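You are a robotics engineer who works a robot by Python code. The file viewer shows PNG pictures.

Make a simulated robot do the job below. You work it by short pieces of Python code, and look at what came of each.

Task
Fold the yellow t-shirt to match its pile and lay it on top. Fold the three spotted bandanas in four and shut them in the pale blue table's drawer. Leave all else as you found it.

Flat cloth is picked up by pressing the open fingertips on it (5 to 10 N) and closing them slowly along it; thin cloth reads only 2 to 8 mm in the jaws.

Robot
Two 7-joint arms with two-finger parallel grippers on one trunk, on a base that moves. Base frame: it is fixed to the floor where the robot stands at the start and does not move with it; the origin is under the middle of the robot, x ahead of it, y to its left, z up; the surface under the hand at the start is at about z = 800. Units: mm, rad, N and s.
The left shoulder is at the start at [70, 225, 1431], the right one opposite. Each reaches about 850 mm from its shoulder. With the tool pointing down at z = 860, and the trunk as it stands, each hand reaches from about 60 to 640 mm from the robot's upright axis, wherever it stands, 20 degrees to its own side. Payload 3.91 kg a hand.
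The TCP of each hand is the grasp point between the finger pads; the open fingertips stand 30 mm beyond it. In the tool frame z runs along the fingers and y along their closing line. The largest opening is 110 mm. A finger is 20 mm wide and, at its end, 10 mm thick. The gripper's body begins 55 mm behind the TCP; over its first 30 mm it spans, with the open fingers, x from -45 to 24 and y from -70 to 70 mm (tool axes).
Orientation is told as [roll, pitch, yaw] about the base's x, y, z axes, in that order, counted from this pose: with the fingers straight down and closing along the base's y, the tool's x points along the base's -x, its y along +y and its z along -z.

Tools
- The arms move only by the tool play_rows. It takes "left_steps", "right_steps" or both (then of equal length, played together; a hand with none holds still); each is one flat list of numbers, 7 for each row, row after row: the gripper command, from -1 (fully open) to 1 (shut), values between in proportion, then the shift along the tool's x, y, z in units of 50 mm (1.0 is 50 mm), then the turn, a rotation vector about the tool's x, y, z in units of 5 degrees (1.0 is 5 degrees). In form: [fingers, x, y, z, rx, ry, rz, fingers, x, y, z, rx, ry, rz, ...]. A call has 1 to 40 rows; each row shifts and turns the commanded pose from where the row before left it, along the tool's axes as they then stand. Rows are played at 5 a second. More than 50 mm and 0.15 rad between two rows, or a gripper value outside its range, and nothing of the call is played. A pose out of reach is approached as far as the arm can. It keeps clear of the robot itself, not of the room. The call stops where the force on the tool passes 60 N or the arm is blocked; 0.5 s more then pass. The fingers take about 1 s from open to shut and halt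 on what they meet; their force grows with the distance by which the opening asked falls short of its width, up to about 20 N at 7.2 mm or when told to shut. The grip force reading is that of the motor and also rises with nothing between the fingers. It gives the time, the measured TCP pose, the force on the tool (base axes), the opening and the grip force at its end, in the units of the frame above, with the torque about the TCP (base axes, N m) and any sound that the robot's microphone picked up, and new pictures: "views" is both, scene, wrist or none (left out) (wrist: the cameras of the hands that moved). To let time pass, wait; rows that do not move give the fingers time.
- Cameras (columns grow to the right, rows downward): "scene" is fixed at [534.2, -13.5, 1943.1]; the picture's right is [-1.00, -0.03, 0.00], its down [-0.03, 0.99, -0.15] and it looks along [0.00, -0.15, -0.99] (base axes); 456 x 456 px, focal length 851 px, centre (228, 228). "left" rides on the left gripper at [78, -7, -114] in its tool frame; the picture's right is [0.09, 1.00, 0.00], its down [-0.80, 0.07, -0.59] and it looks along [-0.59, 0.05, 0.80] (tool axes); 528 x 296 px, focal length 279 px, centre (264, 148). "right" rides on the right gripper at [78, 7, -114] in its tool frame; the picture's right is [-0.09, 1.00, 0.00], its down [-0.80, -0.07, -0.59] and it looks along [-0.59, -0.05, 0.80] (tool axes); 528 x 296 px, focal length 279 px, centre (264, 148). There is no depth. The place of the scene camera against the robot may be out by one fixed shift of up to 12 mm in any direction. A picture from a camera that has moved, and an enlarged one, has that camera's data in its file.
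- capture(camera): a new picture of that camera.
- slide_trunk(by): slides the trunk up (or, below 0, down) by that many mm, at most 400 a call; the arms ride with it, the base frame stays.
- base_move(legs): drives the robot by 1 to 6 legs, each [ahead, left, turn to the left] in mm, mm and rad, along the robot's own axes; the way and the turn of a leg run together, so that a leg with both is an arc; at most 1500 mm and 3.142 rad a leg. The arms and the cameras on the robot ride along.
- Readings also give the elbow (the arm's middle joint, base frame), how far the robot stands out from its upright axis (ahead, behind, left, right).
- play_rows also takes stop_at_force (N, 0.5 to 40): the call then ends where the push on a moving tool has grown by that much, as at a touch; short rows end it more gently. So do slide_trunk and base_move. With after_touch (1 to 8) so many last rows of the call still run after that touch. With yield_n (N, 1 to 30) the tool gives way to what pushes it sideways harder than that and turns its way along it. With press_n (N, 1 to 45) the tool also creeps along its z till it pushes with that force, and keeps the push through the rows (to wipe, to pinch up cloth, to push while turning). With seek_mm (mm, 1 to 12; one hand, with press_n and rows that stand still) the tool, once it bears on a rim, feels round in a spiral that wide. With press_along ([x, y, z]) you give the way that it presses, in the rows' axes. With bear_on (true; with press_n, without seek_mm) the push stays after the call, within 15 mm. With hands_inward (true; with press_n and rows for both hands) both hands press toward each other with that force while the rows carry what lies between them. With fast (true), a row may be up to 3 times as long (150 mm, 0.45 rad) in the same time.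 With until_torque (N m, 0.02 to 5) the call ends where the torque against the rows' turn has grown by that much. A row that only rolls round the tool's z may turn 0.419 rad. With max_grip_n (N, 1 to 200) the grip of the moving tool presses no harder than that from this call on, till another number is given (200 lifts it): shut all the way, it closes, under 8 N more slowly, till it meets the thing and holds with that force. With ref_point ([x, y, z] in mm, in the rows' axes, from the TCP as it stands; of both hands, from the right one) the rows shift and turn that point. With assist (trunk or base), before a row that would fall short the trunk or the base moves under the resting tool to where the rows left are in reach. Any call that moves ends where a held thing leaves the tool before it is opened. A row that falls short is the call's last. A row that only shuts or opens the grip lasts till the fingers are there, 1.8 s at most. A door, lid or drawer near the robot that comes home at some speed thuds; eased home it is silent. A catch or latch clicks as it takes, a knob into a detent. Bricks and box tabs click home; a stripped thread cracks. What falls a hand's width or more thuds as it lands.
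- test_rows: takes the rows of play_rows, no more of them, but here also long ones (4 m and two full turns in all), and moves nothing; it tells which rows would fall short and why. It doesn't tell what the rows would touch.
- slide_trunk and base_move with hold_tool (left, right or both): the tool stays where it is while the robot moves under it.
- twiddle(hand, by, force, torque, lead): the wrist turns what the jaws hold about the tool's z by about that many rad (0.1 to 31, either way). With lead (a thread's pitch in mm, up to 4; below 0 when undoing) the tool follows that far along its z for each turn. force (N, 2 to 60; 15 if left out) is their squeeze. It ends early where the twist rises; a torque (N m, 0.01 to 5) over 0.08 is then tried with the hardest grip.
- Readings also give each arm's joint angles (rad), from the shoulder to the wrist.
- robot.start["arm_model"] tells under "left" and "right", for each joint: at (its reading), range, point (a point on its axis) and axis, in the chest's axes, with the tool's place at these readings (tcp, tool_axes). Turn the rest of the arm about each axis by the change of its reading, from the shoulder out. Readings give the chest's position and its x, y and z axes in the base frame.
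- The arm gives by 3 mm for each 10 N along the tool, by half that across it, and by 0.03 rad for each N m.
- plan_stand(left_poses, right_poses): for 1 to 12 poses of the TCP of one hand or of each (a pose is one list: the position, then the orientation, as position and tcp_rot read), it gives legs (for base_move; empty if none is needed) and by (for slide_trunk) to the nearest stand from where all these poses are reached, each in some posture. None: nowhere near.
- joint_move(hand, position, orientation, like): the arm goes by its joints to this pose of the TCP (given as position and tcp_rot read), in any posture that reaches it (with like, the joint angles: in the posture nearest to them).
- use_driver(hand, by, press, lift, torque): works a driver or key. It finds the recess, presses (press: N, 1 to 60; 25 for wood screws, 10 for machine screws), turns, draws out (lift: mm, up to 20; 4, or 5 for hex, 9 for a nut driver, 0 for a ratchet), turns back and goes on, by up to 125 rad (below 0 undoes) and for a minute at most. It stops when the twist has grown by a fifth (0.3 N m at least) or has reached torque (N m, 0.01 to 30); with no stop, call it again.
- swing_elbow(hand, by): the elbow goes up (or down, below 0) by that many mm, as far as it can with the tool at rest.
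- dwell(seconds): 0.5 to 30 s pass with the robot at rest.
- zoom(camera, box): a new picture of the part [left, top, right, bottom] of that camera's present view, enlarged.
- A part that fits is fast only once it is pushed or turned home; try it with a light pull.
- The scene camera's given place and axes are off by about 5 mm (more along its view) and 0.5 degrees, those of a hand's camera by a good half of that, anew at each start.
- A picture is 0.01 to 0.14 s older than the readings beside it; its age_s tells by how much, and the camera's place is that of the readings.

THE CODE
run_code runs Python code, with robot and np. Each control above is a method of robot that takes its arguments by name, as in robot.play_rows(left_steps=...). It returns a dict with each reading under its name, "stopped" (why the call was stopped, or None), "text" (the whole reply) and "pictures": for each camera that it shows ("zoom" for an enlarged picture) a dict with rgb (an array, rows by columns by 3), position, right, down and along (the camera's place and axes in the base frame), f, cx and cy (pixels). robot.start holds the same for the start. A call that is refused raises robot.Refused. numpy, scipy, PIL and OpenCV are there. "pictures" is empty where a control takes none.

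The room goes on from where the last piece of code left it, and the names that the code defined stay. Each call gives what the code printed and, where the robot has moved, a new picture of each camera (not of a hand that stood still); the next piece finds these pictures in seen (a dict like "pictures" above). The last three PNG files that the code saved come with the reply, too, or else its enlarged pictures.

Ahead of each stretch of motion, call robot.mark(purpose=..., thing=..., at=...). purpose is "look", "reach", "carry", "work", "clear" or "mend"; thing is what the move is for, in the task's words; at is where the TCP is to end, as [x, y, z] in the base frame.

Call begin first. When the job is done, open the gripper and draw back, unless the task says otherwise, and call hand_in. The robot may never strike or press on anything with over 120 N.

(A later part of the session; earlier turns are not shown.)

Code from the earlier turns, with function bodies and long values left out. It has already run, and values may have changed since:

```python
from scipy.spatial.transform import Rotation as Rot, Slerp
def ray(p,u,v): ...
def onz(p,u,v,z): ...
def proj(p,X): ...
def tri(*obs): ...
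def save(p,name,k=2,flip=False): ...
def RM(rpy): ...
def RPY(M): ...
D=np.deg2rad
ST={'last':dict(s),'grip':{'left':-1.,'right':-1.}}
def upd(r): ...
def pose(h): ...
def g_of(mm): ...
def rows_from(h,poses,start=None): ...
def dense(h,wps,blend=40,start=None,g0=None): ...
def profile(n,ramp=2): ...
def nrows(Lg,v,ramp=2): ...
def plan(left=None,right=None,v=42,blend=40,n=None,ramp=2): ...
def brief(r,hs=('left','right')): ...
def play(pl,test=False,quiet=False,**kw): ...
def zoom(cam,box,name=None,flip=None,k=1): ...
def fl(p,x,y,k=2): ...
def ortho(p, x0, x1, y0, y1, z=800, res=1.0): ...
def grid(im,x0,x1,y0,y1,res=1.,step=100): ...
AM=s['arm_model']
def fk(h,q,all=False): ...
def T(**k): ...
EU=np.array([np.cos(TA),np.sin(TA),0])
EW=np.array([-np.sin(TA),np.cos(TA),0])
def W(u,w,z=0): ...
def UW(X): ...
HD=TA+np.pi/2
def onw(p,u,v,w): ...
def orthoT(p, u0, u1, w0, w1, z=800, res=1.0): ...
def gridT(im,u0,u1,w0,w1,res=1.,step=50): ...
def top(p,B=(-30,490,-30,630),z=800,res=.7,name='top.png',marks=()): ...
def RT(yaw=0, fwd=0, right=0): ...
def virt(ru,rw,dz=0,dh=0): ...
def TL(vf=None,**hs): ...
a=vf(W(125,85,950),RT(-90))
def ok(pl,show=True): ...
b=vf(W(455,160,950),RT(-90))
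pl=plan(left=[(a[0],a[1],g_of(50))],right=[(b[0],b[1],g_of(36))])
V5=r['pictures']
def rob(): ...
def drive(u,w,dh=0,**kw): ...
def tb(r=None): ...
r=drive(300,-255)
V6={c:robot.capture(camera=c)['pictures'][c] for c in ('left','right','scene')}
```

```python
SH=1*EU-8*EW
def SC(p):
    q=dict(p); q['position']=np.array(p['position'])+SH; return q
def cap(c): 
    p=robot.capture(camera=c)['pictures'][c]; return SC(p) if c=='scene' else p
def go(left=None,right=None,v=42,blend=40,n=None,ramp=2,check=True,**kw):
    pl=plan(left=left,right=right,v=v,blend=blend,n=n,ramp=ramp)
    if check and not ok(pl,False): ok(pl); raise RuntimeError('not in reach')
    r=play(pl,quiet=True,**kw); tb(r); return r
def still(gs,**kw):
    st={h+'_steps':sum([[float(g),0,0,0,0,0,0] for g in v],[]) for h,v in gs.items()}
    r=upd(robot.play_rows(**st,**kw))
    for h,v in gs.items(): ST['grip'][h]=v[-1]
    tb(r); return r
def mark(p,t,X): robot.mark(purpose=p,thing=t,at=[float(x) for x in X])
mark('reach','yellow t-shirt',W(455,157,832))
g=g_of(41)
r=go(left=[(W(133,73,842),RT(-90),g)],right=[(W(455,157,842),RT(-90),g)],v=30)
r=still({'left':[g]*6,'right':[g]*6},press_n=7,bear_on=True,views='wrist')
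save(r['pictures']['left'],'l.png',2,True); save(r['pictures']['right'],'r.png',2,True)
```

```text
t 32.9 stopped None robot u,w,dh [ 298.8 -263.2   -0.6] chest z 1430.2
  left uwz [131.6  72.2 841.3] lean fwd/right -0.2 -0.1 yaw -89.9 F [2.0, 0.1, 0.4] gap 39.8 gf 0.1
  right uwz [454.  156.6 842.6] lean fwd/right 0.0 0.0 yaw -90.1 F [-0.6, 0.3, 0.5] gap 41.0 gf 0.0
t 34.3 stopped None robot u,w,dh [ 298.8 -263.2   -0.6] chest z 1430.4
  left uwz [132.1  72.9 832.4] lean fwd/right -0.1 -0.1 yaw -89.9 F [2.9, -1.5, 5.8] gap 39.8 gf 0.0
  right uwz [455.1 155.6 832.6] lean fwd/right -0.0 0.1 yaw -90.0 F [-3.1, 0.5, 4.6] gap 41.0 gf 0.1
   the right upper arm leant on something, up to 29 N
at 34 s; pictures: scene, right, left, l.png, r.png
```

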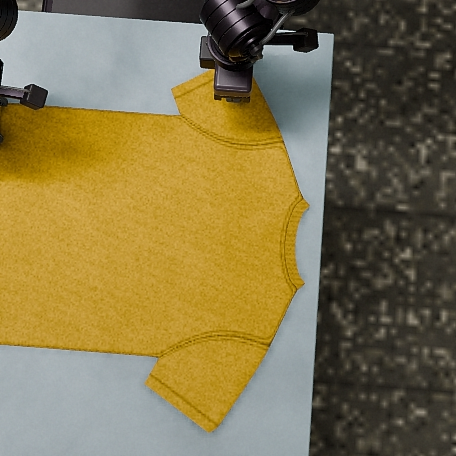

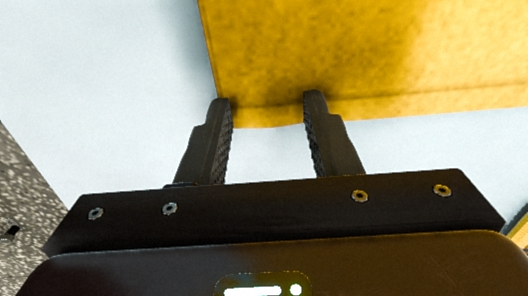

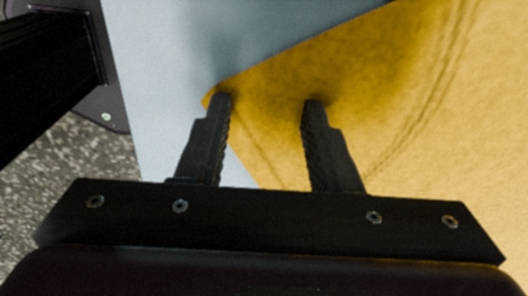

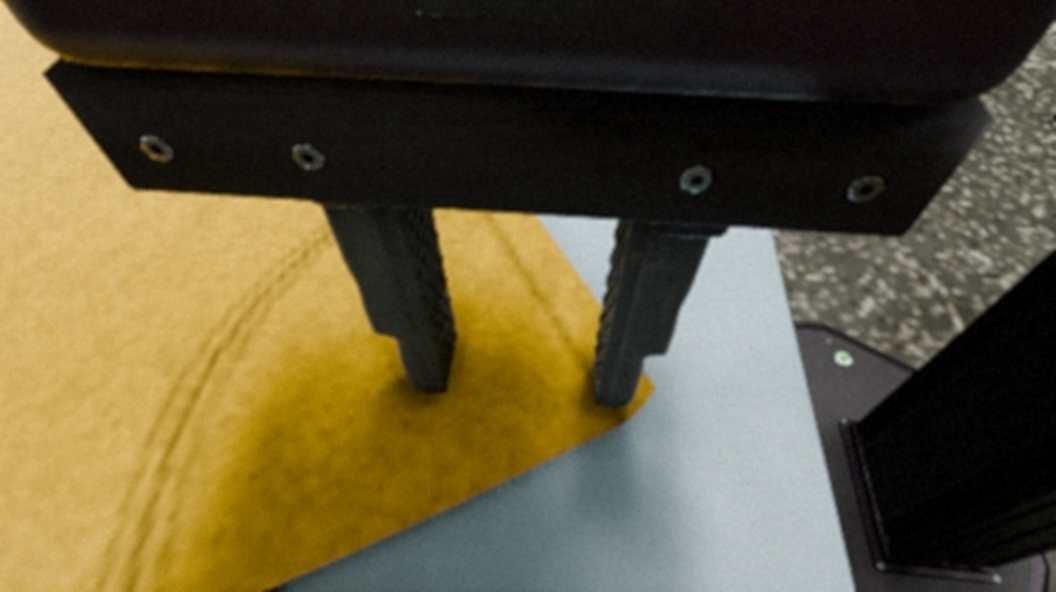

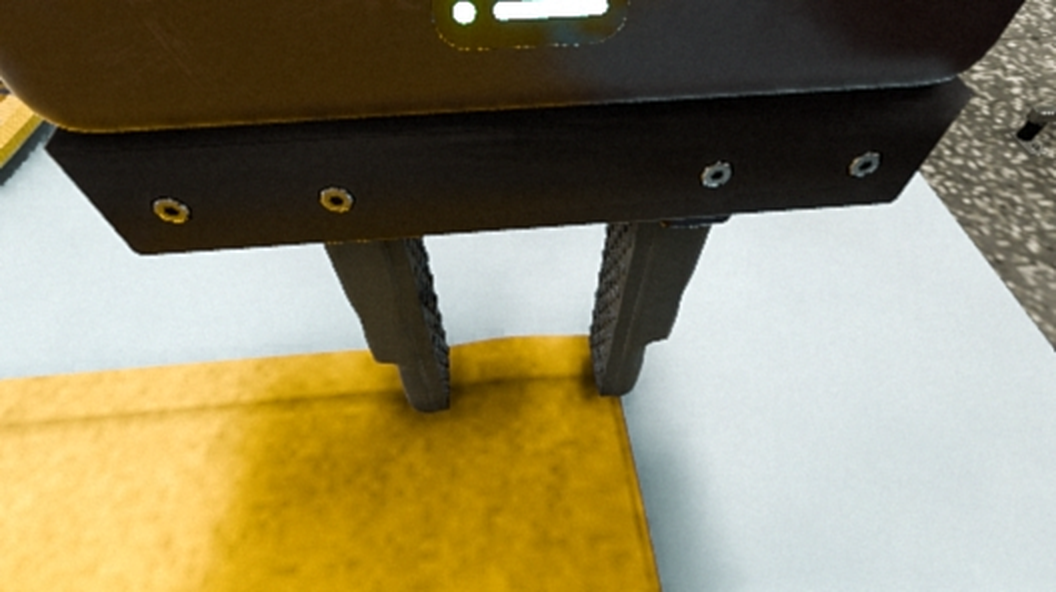

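```python
print(r['text'])
def arm():
    l=ST['last']; C=np.array(l['chest axes']).T
    for h in ('left','right'):
        print(h,'q',np.round(l[h+'_joint angles'],2).tolist(),'elbow(chest)',C.T@(np.array(l[h+'_elbow'])-l['chest position']))
arm()
```

```text
t: 34.3
left_position: [535.6, -401.4, 832.4]
left_tcp_rot: [-0.002, 0.002, -0.049]
left_ft_force: [2.9, -1.5, 5.8]
left_mean force: [2.09, -0.61, 1.77]
left_still pressing with: 7
left_moment: [0.03, 0.34, 0.01]
left_finger_gap: 39.8
left_grasp_force: 0.0
left_joint angles: [-0.218, 0.26, -0.264, 1.58, -0.607, -1.243, -0.654]
left_elbow: [394.0, -699.0, 1142.1]
right_position: [862.4, -335.1, 832.6]
right_tcp_rot: [0.0, -0.002, -0.051]
right_ft_force: [-3.1, 0.5, 4.6]
right_mean force: [-0.43, 0.79, 1.64]
right_still pressing with: 7
right_moment: [-0.08, -0.26, 0.08]
right_finger_gap: 41.0
right_grasp_force: 0.1
right_joint angles: [-0.007, -0.182, -0.136, 1.299, 0.63, -1.258, 1.089]
right_elbow: [863.1, -667.0, 1136.0]
left joints allow a turn about the tool's z of: [4.189, -2.443]
right joints allow a turn about the tool's z of: [0.0, -6.283]
the right upper arm leant on something, up to 29 N
trunk travel left (down, up): [-926.0, 14.0]
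robot x, y, heading: [685.1, -745.5, 1.51]
stands out: [480.0, 260.0, 360.0, 290.0]
chest position: [688.6, -741.8, 1430.4]
chest axes: [[0.0633, 0.998, -0.0015], [-0.998, 0.0633, -0.0005], [-0.0004, 0.0015, 1.0]]
left q [-0.22, 0.26, -0.26, 1.58, -0.61, -1.24, -0.65] elbow(chest) [  24.5  296.9 -288.1]
right q [-0.01, -0.18, -0.14, 1.3, 0.63, -1.26, 1.09] elbow(chest) [  86.1 -169.3 -294.4]
at 34 s; pictures: none, as the robot has not moved
```

```python
mark('mend','right elbow clear of the chest',pose('right')[0])
r=upd(robot.swing_elbow(hand='right',by=45)); tb(r); arm()
```

```text
t 36.7 stopped None robot u,w,dh [ 298.8 -263.2   -0.6] chest z 1429.8
  left uwz [132.4  73.3 832.4] lean fwd/right -0.1 -0.2 yaw -89.8 F [1.9, -1.9, 6.1] gap 39.8 gf 0.1
  right uwz [454.7 156.2 832.8] lean fwd/right 0.1 0.0 yaw -90.1 F [-1.0, 1.1, 0.6] gap 41.0 gf 0.2
   right hand out of reach, approached as far as the arm can: row 1 | the right upper arm leant on something, up to 29 N
left q [-0.22, 0.26, -0.26, 1.58, -0.61, -1.24, -0.65] elbow(chest) [  23.   297.2 -288.8]
right q [0.26, 0.33, -0.59, 1.23, -0.96, -1.06, 3.0] elbow(chest) [ 156.8 -311.5 -273.5]
at 37 s; pictures: scene
```

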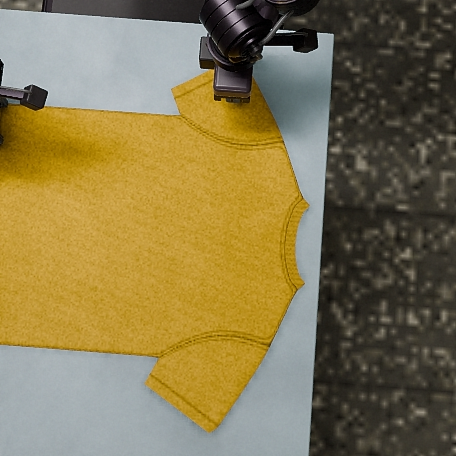

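```python
from scipy.optimize import least_squares
def ik(h,p,M,q5,q0=None,chest=None):
    l=ST['last']; C,c=chest if chest else (np.array(l['chest axes']).T,np.array(l['chest position']))
    pc=C.T@(np.array(p)-c); Mc=C.T@M; rg=np.array(AM[h]['range']); idx=[0,1,2,3,5,6]
    q0=np.array(q0 if q0 is not None else l[h+'_joint angles'],float)
    def full(x): q=np.zeros(7); q[idx]=x; q[4]=q5; return q
    def res(x):
        a,b=fk(h,full(x)); return np.r_[(a-pc),200*Rot.from_matrix(b@Mc.T).as_rotvec()]
    x0=q0[idx].copy(); x0[5]-= (q5-q0[4])
    o=least_squares(res,x0,max_nfev=60); q=full(o.x); q[6]=(q[6]+np.pi)%(2*np.pi)-np.pi
    return q,np.linalg.norm(o.fun),bool(np.all((q>=rg[:,0])&(q<=rg[:,1])))
def fam(h,p,M,**k):
    for q5 in (-1.3,-.9,-.45,0,.45,.9,1.3):
        q,e,o=ik(h,p,M,q5,**k); print('  ',np.round(q,2).tolist(),round(e,1),o)
for p,M in ((W(455,157,832),RT(-90)),(W(455,240,845),RT(-90,-20)),(W(455,157,832),RT(90))):
    print(UW(p)); fam('right',p,M)
```

```text
[455. 157. 832.]
   [0.46, 0.33, -0.73, 1.09, -1.3, -0.96, -2.94] 33.6 True
   [0.21, 0.28, -0.5, 1.22, -0.9, -1.12, 2.86] 0.0 True
   [0.04, 0.11, -0.26, 1.31, -0.45, -1.29, 2.25] 0.0 True
   [-0.01, 0.0, -0.21, 1.33, 0.0, -1.32, 1.77] 0.0 True
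   [-0.01, -0.12, -0.17, 1.31, 0.45, -1.29, 1.29] 0.0 True
   [0.07, -0.35, 0.05, 1.22, 0.9, -1.12, 0.68] 0.0 True
   [0.28, -0.49, 0.3, 1.09, 1.3, -0.96, 0.2] 33.6 False
[455. 240. 845.]
   [0.98, -0.01, -1.38, 0.18, -1.3, -0.23, -3.02] 30.5 False
   [0.86, -0.01, -0.39, 0.13, -0.9, -1.11, 2.57] 10.4 True
   [0.69, -0.05, -0.12, 0.37, -0.45, -1.4, 2.1] 0.0 True
   [0.61, -0.1, -0.08, 0.5, 0.0, -1.47, 1.69] 0.0 True
   [0.68, -0.17, -0.02, 0.37, 0.45, -1.4, 1.27] 0.0 True
   [0.85, -0.23, 0.29, 0.13, 0.9, -1.11, 0.8] 10.5 True
   [0.98, -0.24, 1.31, 0.18, 1.3, -0.23, 0.12] 30.6 True
[455. 157. 832.]
   [0.46, 0.33, -0.73, 1.09, -1.3, -0.96, 0.2] 33.6 True
   [0.21, 0.28, -0.5, 1.22, -0.9, -1.12, -0.28] 0.0 True
   [0.04, 0.11, -0.26, 1.31, -0.45, -1.29, -0.89] 0.0 True
   [-0.01, 0.0, -0.21, 1.33, 0.0, -1.32, -1.37] 0.0 True
   [-0.01, -0.12, -0.17, 1.3, 0.45, -1.29, -1.85] 0.0 True
   [0.07, -0.35, 0.05, 1.22, 0.9, -1.12, -2.46] 0.0 True
   [0.28, -0.49, 0.3, 1.09, 1.3, -0.96, -2.94] 33.6 False
at 37 s; pictures: none, as the robot has not moved
```

```python
mark('reach','yellow t-shirt',W(455,157,832))
seq=[g_of(41)]*4+[g_of(x) for x in (35,29,23,17,11)]+[1,1,1]
r=still({'left':seq,'right':seq},press_n=7,views='wrist'); arm()
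save(r['pictures']['left'],'l.png',2,True); save(r['pictures']['right'],'r.png',2,True)
```

```text
t 45.1 stopped None robot u,w,dh [ 298.8 -263.2   -0.6] chest z 1429.9
  left uwz [132.7  73.  832.5] lean fwd/right 0.1 0.1 yaw -89.9 F [2.3, 1.4, 5.8] gap 3.8 gf 19.8
  right uwz [454.1 156.9 832.4] lean fwd/right 0.4 0.2 yaw -89.8 F [0.5, 0.7, 7.3] gap 4.8 gf 6.5
left q [-0.22, 0.26, -0.26, 1.58, -0.61, -1.24, -0.65] elbow(chest) [  23.6  297.4 -287.9]
right q [0.26, 0.33, -0.59, 1.23, -0.95, -1.06, 2.98] elbow(chest) [ 157.3 -311.4 -273.7]
at 45 s; pictures: scene, right, left, l.png, r.png
```

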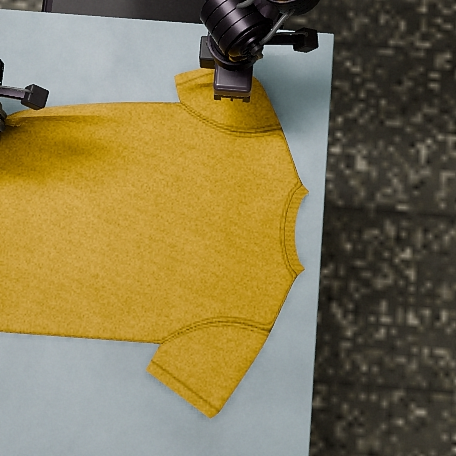

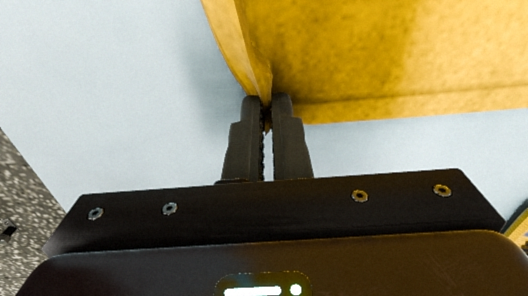

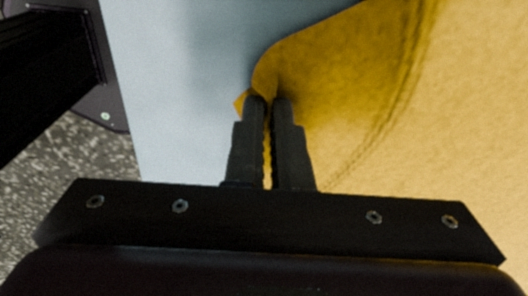

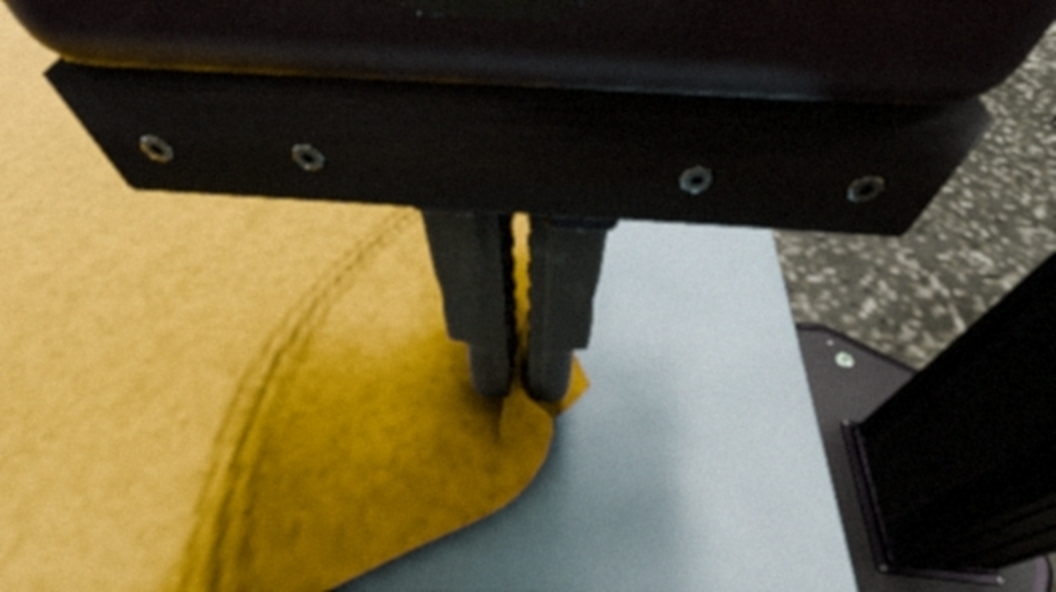

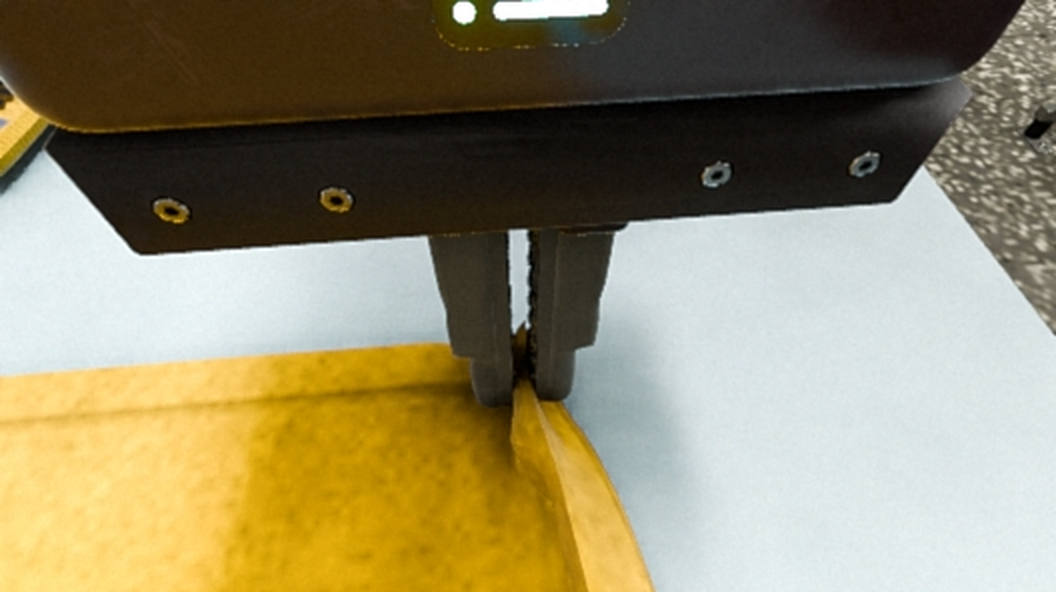

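```python
def TIP(u,w,z,M): return (W(u,w,z)-30*M[:,2],M)
def tip(h): p,M=pose(h); return UW(p+30*M[:,2])
mark('work','fold the yellow t-shirt: near side',W(455,97,850))
r=go(left=[TIP(133,66,812,RT(-90)),TIP(133,14,814,RT(-90))],right=[TIP(454,150,810,RT(-90)),TIP(454,97,811,RT(-90))],v=14,blend=10,views='wrist'); arm()
S=cap('scene'); top(S)
```

```text
t 47.2 stopped None robot u,w,dh [ 298.8 -263.2   -0.6] chest z 1430.8
  left uwz [132.8  13.5 840.9] lean fwd/right -0.1 -0.0 yaw -90.0 F [0.9, 1.2, 0.6] gap 3.8 gf 20.3
  right uwz [453.9  96.6 838.7] lean fwd/right -0.3 -0.2 yaw -90.3 F [-0.8, 1.3, -0.4] gap 4.6 gf 6.1
left q [-0.39, 0.35, -0.31, 1.75, -0.56, -1.21, -0.6] elbow(chest) [ -22.6  321.2 -269.8]
right q [-0.05, 0.27, -0.37, 1.48, -0.8, -1.23, 2.73] elbow(chest) [  70.9 -299.1 -290.7]
at 47 s; pictures: scene, right, left, top.png
```

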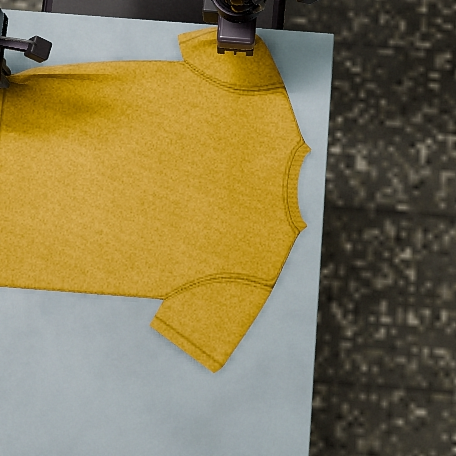

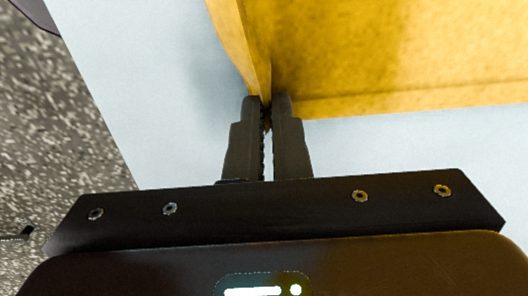

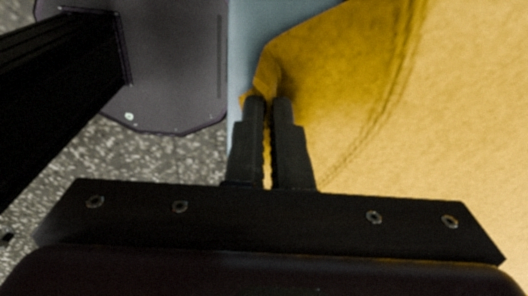

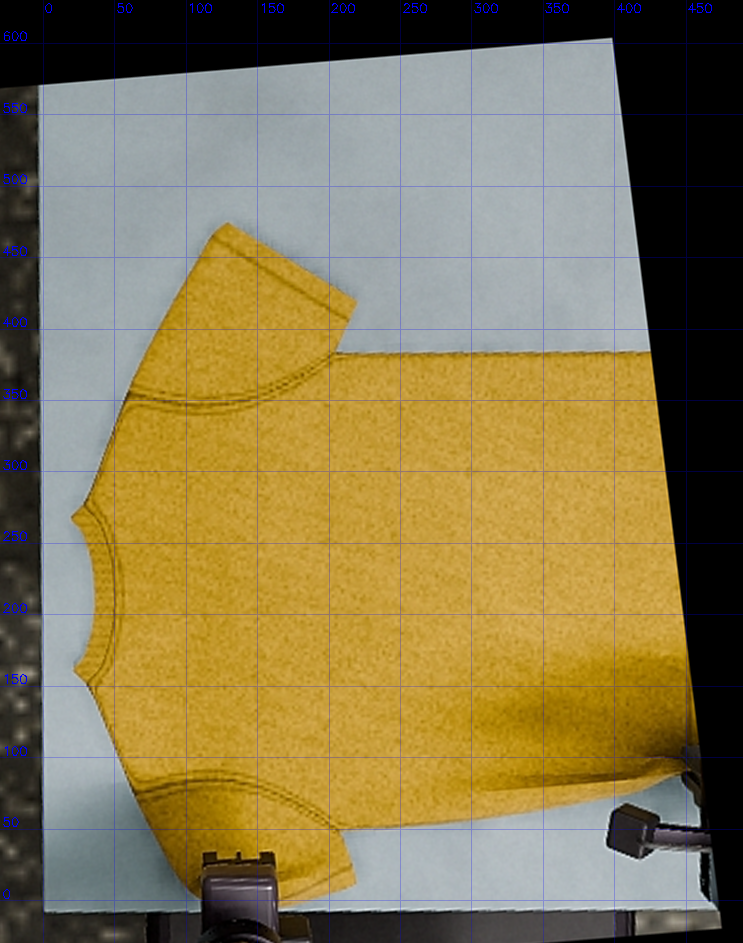

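```python
mark('work','fold the yellow t-shirt: near side',W(454,165,845))
Lw=[TIP(133,40,870,RT(-90)),TIP(133,95,922,RT(-90,-3)),TIP(133,155,935,RT(-90,-6)),TIP(133,212,892,RT(-90,-10)),TIP(133,241,822,RT(-90,-14))]
Rw=[TIP(454,108,836,RT(-90)),TIP(454,132,857,RT(-90,-3)),TIP(454,160,863,RT(-90,-6)),TIP(454,166,842,RT(-90,-10)),TIP(454,160,818,RT(-90,-14))]
def sync(n_per=3,**hs):
    """smooth spline through equal-count waypoints, both hands in step"""
    from scipy.interpolate import PchipInterpolator,CubicSpline
    out={}
    k=len(next(iter(hs.values()))); n=int(round(k*n_per))+2; ts=profile(n,2)*k
    for h,ws in hs.items():
        p,M=pose(h); Ps=[p]+[w[0] for w in ws]; Ms=[M]+[w[1] for w in ws]; Gs=[ST['grip'][h]]
        for w in ws: Gs.append(w[2] if len(w)>2 and w[2] is not None else Gs[-1])
        f=PchipInterpolator(np.arange(k+1),np.array(Ps)); sl=Slerp(np.arange(k+1),Rot.from_matrix(np.array(Ms)))
        out[h]=[(f(min(t,k)),sl(min(t,k)).as_matrix(),float(np.interp(t,np.arange(k+1),Gs))) for t in ts]
    return out
def run(pl,check=True,**kw):
    if check and not ok(pl,False): ok(pl); raise RuntimeError('not in reach')
    r=play(pl,quiet=True,**kw); tb(r); arm(); return r
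def both(r,k=2):
    for h in ('left','right'):
        if h in r['pictures']: save(r['pictures'][h],h[0]+'.png',k,True)
r=run(sync(3,left=Lw,right=Rw),views='wrist'); both(r)
S=cap('scene'); top(S)
```

```text
t 51.0 stopped None robot u,w,dh [ 298.8 -263.2   -0.6] chest z 1430.2
  left uwz [133.3 248.3 851.2] lean fwd/right -13.6 -0.1 yaw -90.0 F [1.0, 1.3, 0.5] gap 3.8 gf 20.5
  right uwz [453.9 167.5 846.2] lean fwd/right -14.1 0.2 yaw -90.0 F [1.6, 0.9, -0.6] gap 4.6 gf 5.9
left q [0.48, 0.01, -0.08, 0.76, -0.51, -1.46, -1.0] elbow(chest) [ 221.7  226.8 -255.3]
right q [0.23, -0.0, -0.08, 1.07, -0.77, -1.53, 2.41] elbow(chest) [ 153.  -221.5 -286.7]
at 51 s; pictures: scene, right, left, l.png, r.png, top.png
```

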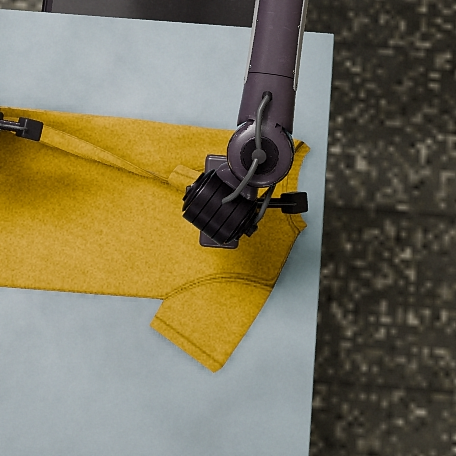

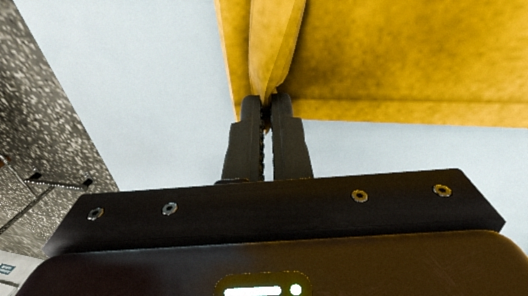

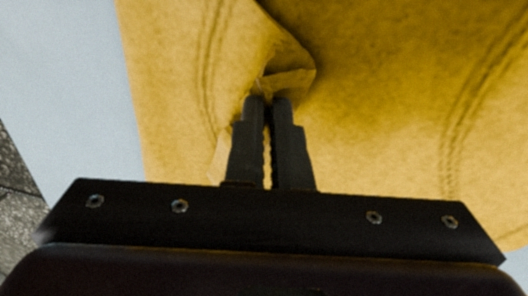

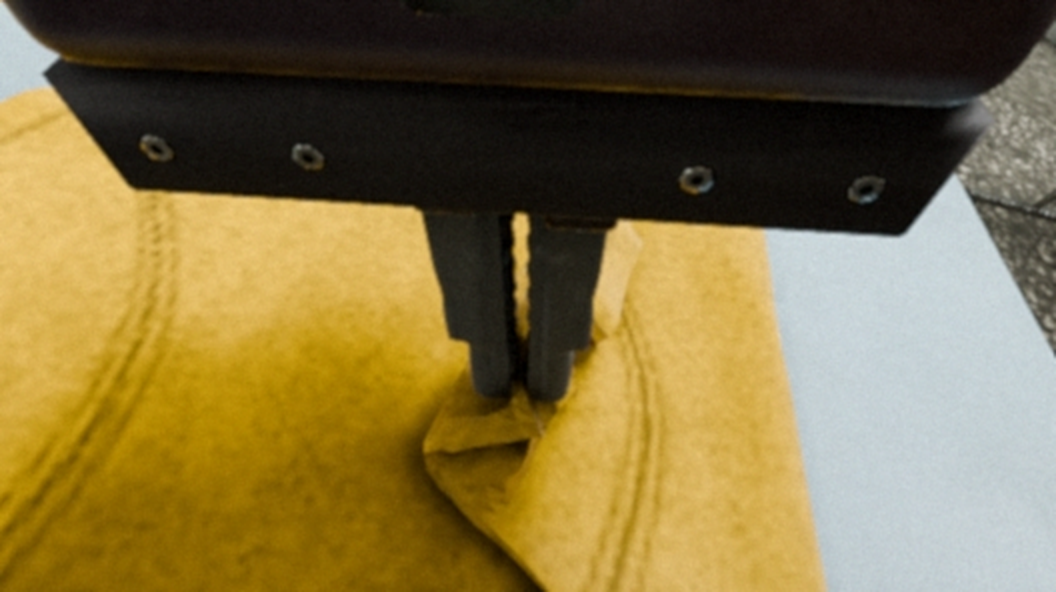

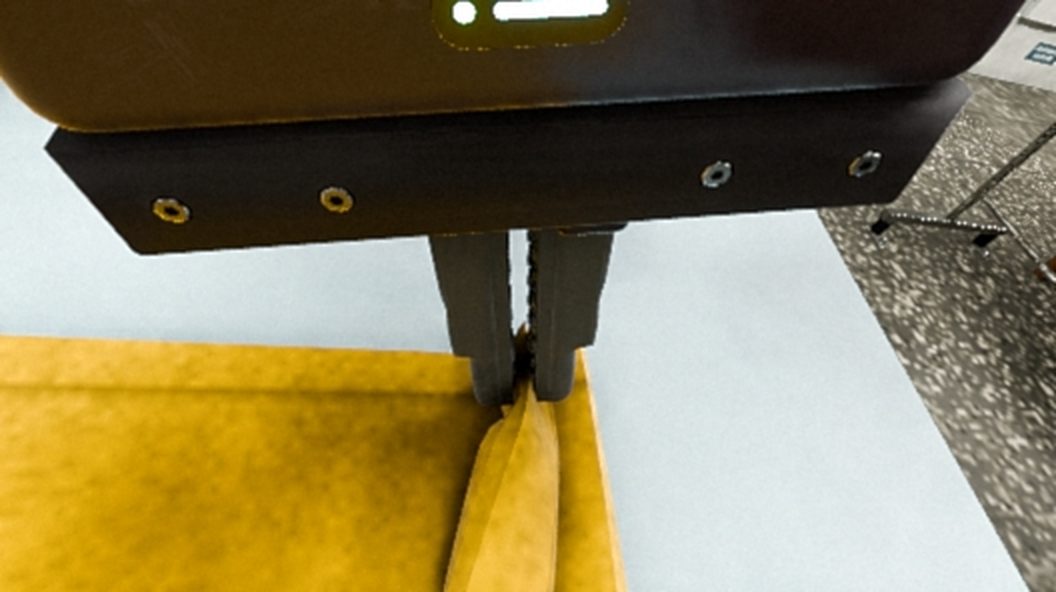

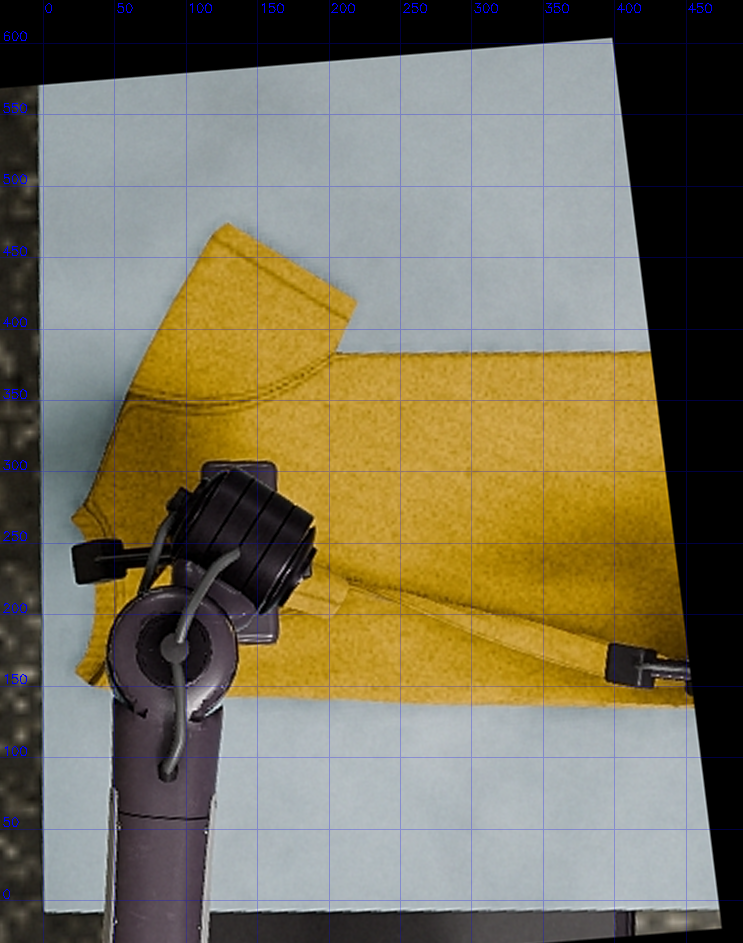

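```python
def szoom(u0,u1,w0,w1,name='zs.png',z=804,res=None,marks=()):
    cs=proj(cap('scene'),np.array([W(u,w,z) for u in (u0,u1) for w in (w0,w1)]))
    box=[max(0,cs[:,0].min()),max(0,cs[:,1].min()),min(456,cs[:,0].max()),min(456,cs[:,1].max())]
    zz=SC(zoom('scene',box)); top(zz,B=(u0,u1,w0,w1),z=z,res=res or max(u1-u0,w1-w0)/900,name=name,marks=marks); return zz
zz=szoom(170,460,100,300,'zs.png')
zoom('left',[170,0,370,150],'zl.png',k=2); zoom('right',[170,0,370,150],'zr.png',k=2); None
```

```text
at 51 s; pictures: zs.png, zl.png, zr.png
```

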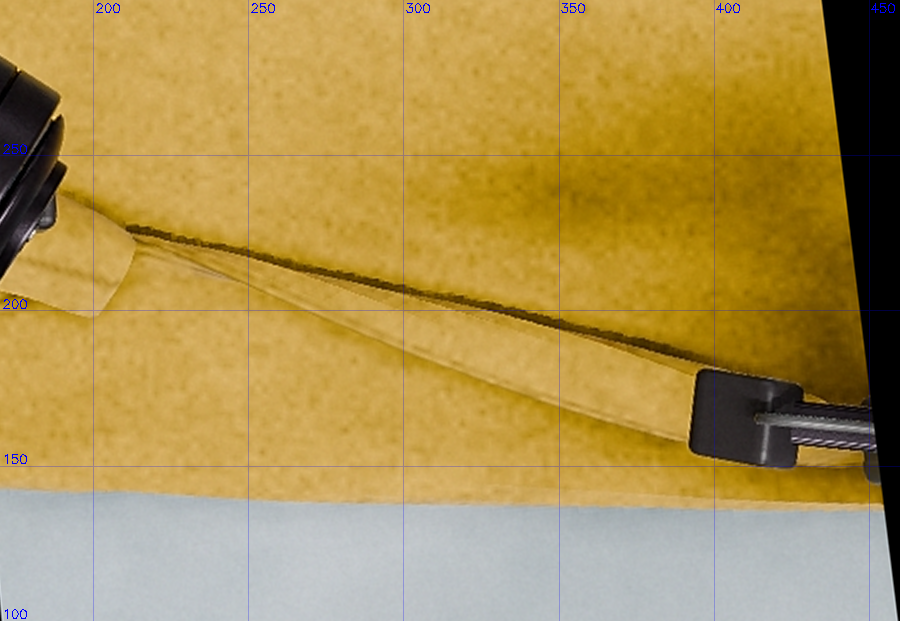

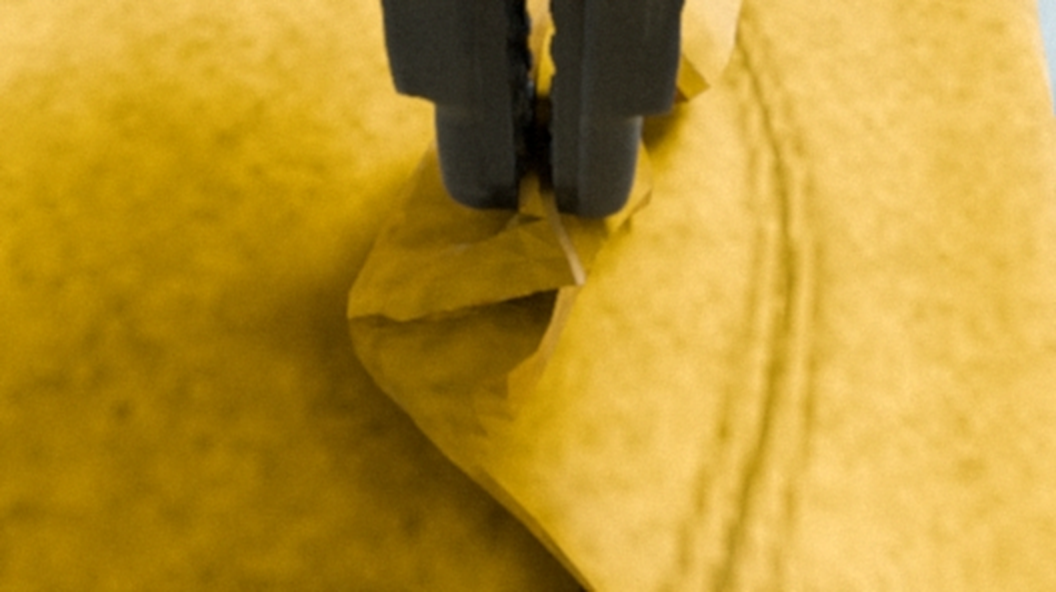

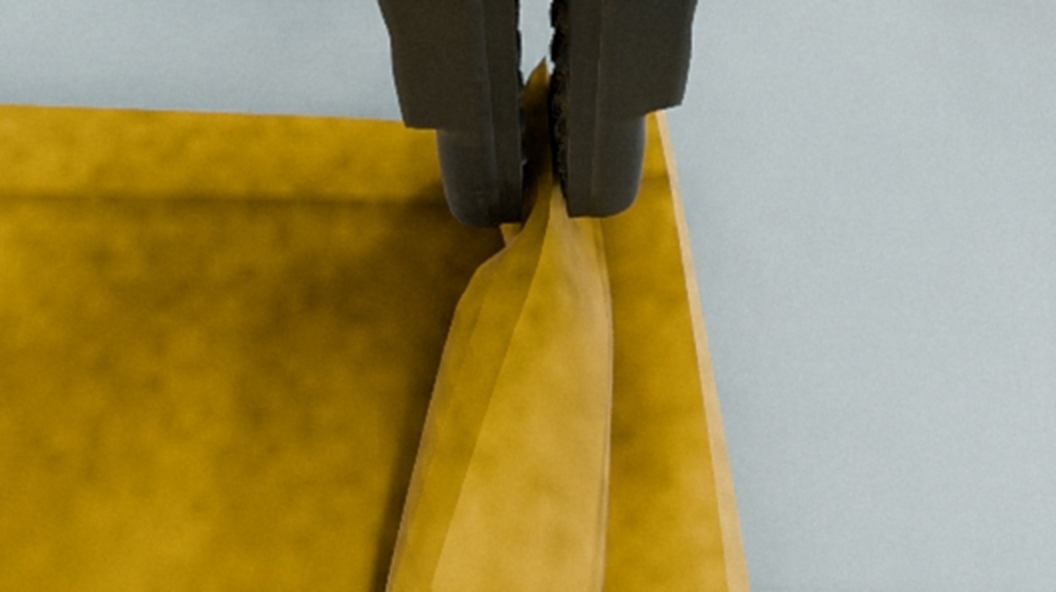

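```python
mark('mend','fold line of the near side',W(454,158,840))
Lw=[TIP(133,190,872,RT(-90,-6)),TIP(133,124,912,RT(-90,0)),TIP(133,160,884,RT(-90,3)),TIP(133,200,846,RT(-90,6)),TIP(133,238,810,RT(-90,8))]
Rw=[TIP(454,146,830,RT(-90,-6)),TIP(454,126,832,RT(-90,0)),TIP(454,136,826,RT(-90,3)),TIP(454,146,818,RT(-90,6)),TIP(454,155,809,RT(-90,8))]
r=run(sync(3,left=Lw,right=Rw),views='wrist'); both(r)
S=cap('scene'); top(S,B=(-30,490,50,520))
```

```text
t 55.3 stopped None robot u,w,dh [ 298.8 -263.2   -0.6] chest z 1430.4
  left uwz [133.1 233.2 840.3] lean fwd/right 7.6 0.0 yaw -90.1 F [1.9, -1.2, 3.4] gap 3.6 gf 19.9
  right uwz [454.3 150.6 839.4] lean fwd/right 7.7 -0.3 yaw -90.0 F [-1.0, -2.3, 2.3] gap 4.6 gf 5.8
left q [0.19, 0.19, -0.31, 1.18, -0.48, -1.14, -0.82] elbow(chest) [ 142.   275.  -286.1]
right q [0.01, 0.3, -0.45, 1.44, -0.54, -1.14, 2.55] elbow(chest) [  89.6 -305.5 -288.1]
at 55 s; pictures: scene, right, left, l.png, r.png, top.png
```

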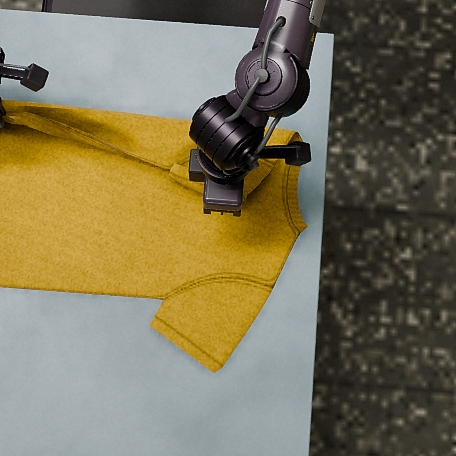

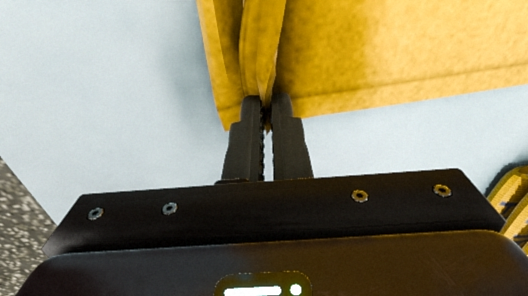

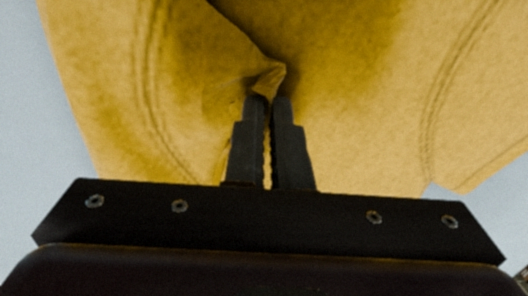

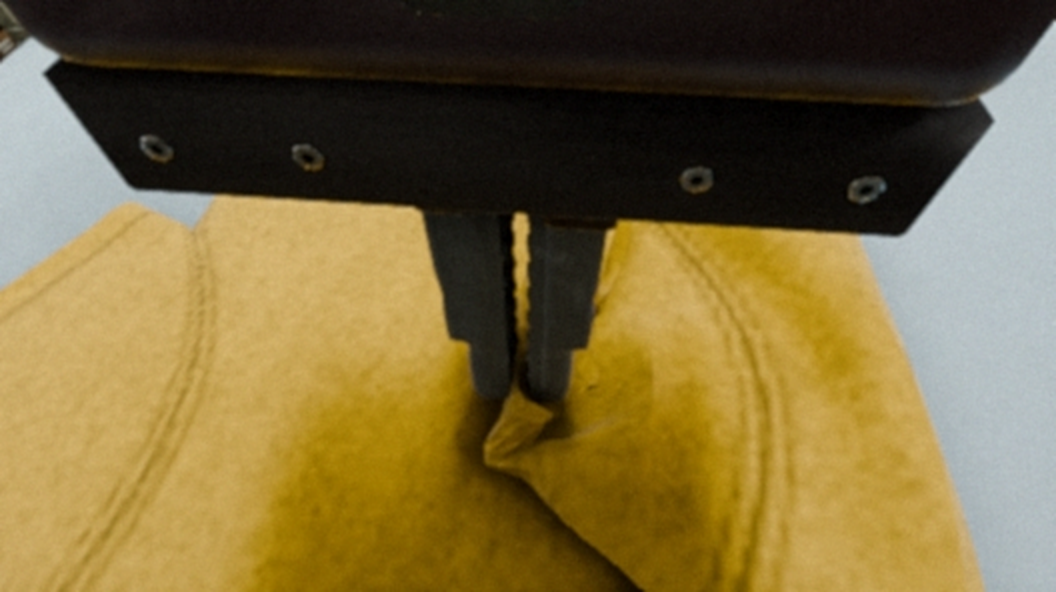

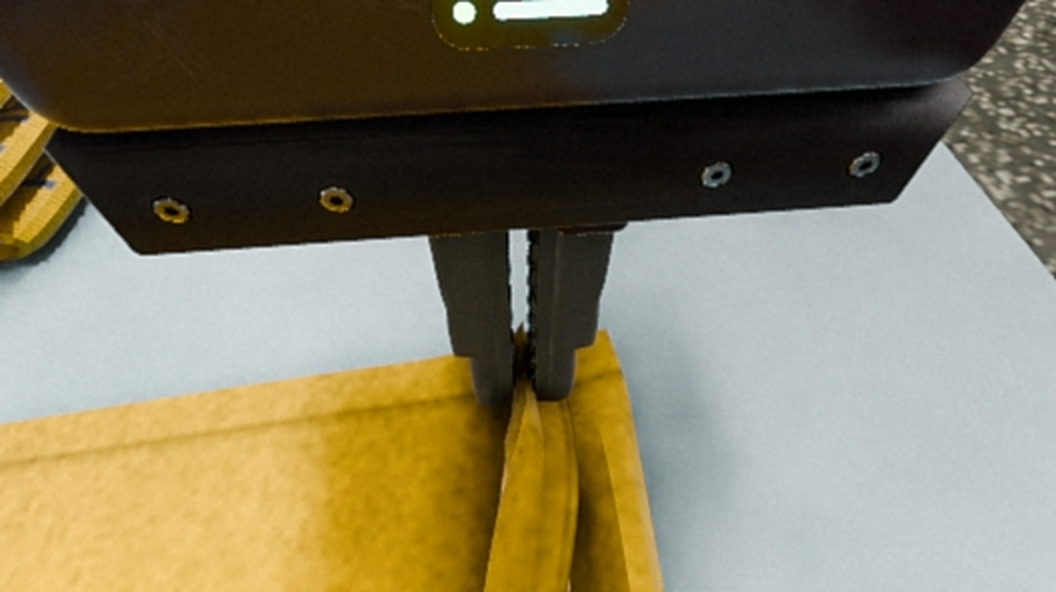

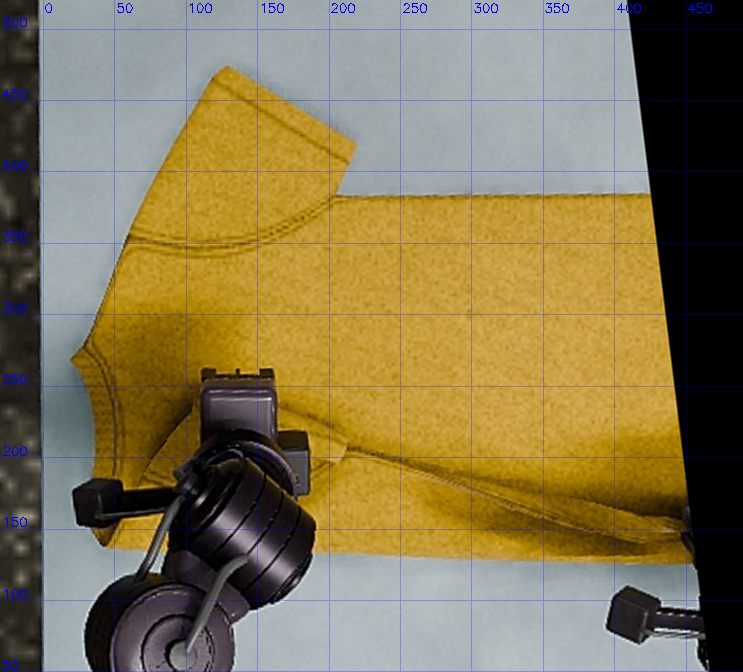

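```python
def FT(u,w,z,M,gap,side=-1):
    """pose that puts one fingertip (side -1: the one toward -w, +1: toward +w) at u,w,z"""
    y=M[:,1]*np.sign(M[:,1]@EW)
    return (W(u,w,z)-30*M[:,2]-side*(gap/2+5)*y,M,g_of(gap))
M=RT(-90,8)
mark('work','smooth the near flap of the yellow t-shirt',W(454,230,840))
def sweep(u,w0,d,z,M,side=-1):
    sg=-side
    return [FT(u,w0,z+1,M,14,side),FT(u,w0,z+.5,M,26,side),FT(u,w0,z,M,38,side),FT(u,w0+sg*3,z,M,44,side)]+[FT(u,w0+sg*d*t,z,M,44,side) for t in np.linspace(.15,1,7)]
pl={'left':sweep(133,231,72,806.5,M),'right':sweep(454,148,60,806.3,M)}
r=run(pl,views='wrist'); both(r)
S=cap('scene'); top(S,B=(-30,490,50,520))
```

```text
t 58.0 stopped None robot u,w,dh [ 298.8 -263.2   -0.6] chest z 1430.0
  left uwz [132.8 326.3 840. ] lean fwd/right 7.6 0.1 yaw -90.1 F [1.0, -2.4, 5.4] gap 43.9 gf 0.5
  right uwz [453.9 231.5 840.1] lean fwd/right 8.0 0.1 yaw -90.1 F [-1.0, -1.9, 0.1] gap 43.7 gf 0.3
left q [0.56, 0.09, -0.34, 0.66, -0.41, -1.0, -0.93] elbow(chest) [ 240.8  246.2 -242.2]
right q [0.25, 0.21, -0.45, 1.15, -0.54, -1.11, 2.49] elbow(chest) [ 158.  -278.1 -280.4]
at 58 s; pictures: scene, right, left, l.png, r.png, top.png
```

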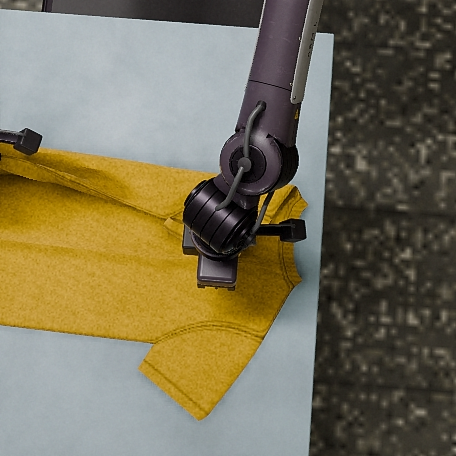

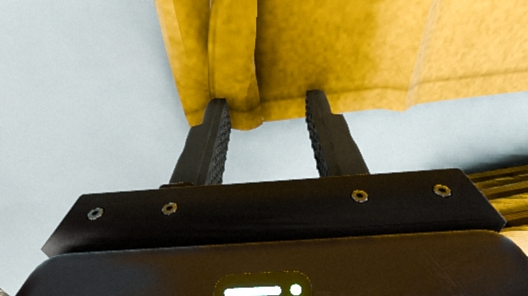

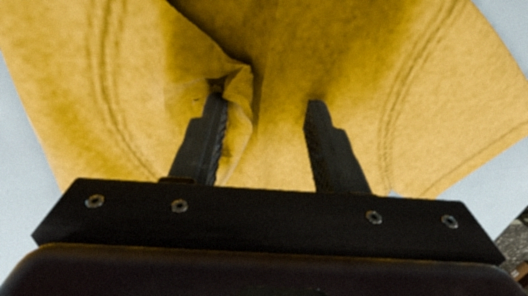

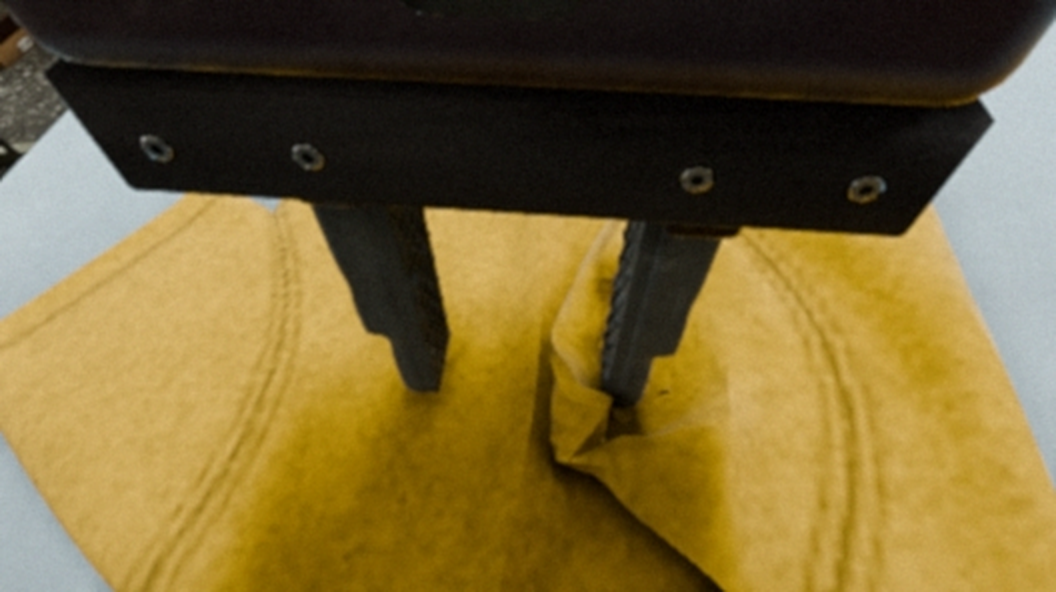

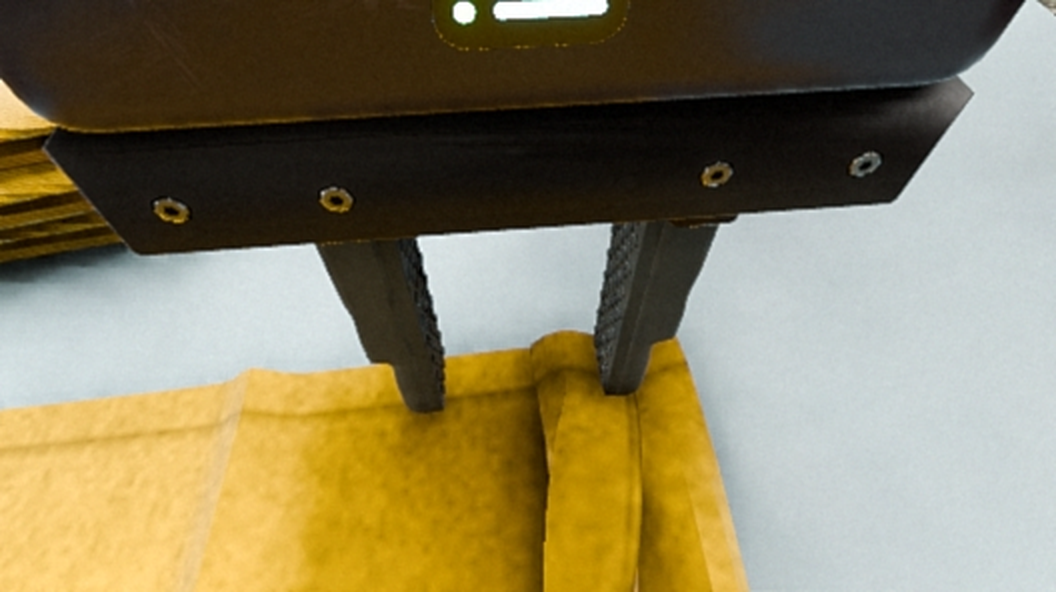

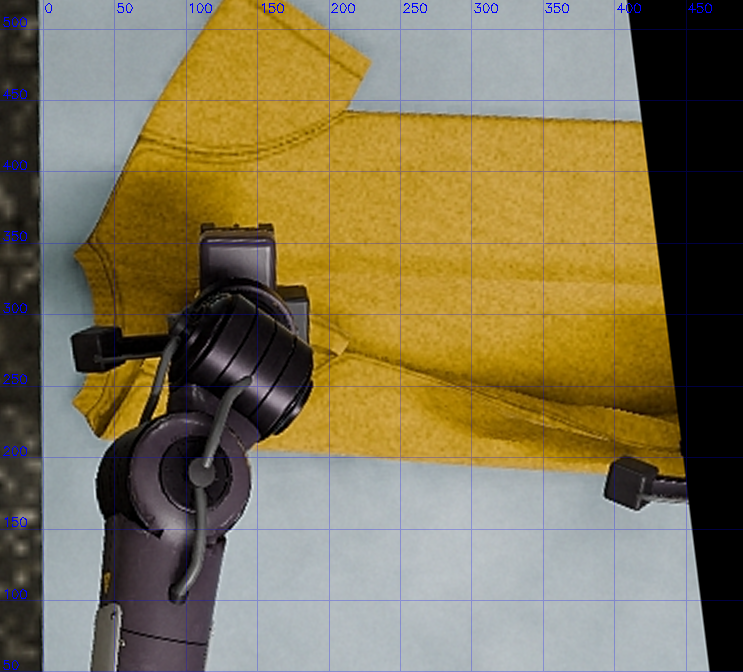

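```python
mark('clear','yellow t-shirt',W(454,250,930))
g=g_of(24)
r=go(left=[(W(133,330,865),RT(-90,8)),(W(100,325,950),RT(-90,8),g)],right=[(W(454,236,865),RT(-90,8)),(W(454,240,940),RT(-90,4),g)],v=30,views='wrist'); both(r); arm()
S=cap('scene'); top(S,B=(-30,490,100,600))
```

```text
t 60.1 stopped None robot u,w,dh [ 298.8 -263.2   -0.6] chest z 1430.0
  left uwz [ 99.8 324.  949.3] lean fwd/right 8.4 -0.0 yaw -89.7 F [0.9, -0.2, -0.5] gap 25.7 gf 0.0
  right uwz [453.5 238.5 939. ] lean fwd/right 4.3 0.0 yaw -90.0 F [0.3, 0.6, -2.9] gap 23.0 gf 0.0
left q [0.42, 0.12, -0.07, 1.16, -0.71, -1.37, -0.82] elbow(chest) [ 204.4  259.5 -263.1]
right q [0.21, 0.03, -0.11, 1.4, -0.8, -1.51, 2.46] elbow(chest) [ 147.5 -232.  -288.5]
at 60 s; pictures: scene, right, left, l.png, r.png, top.png
```

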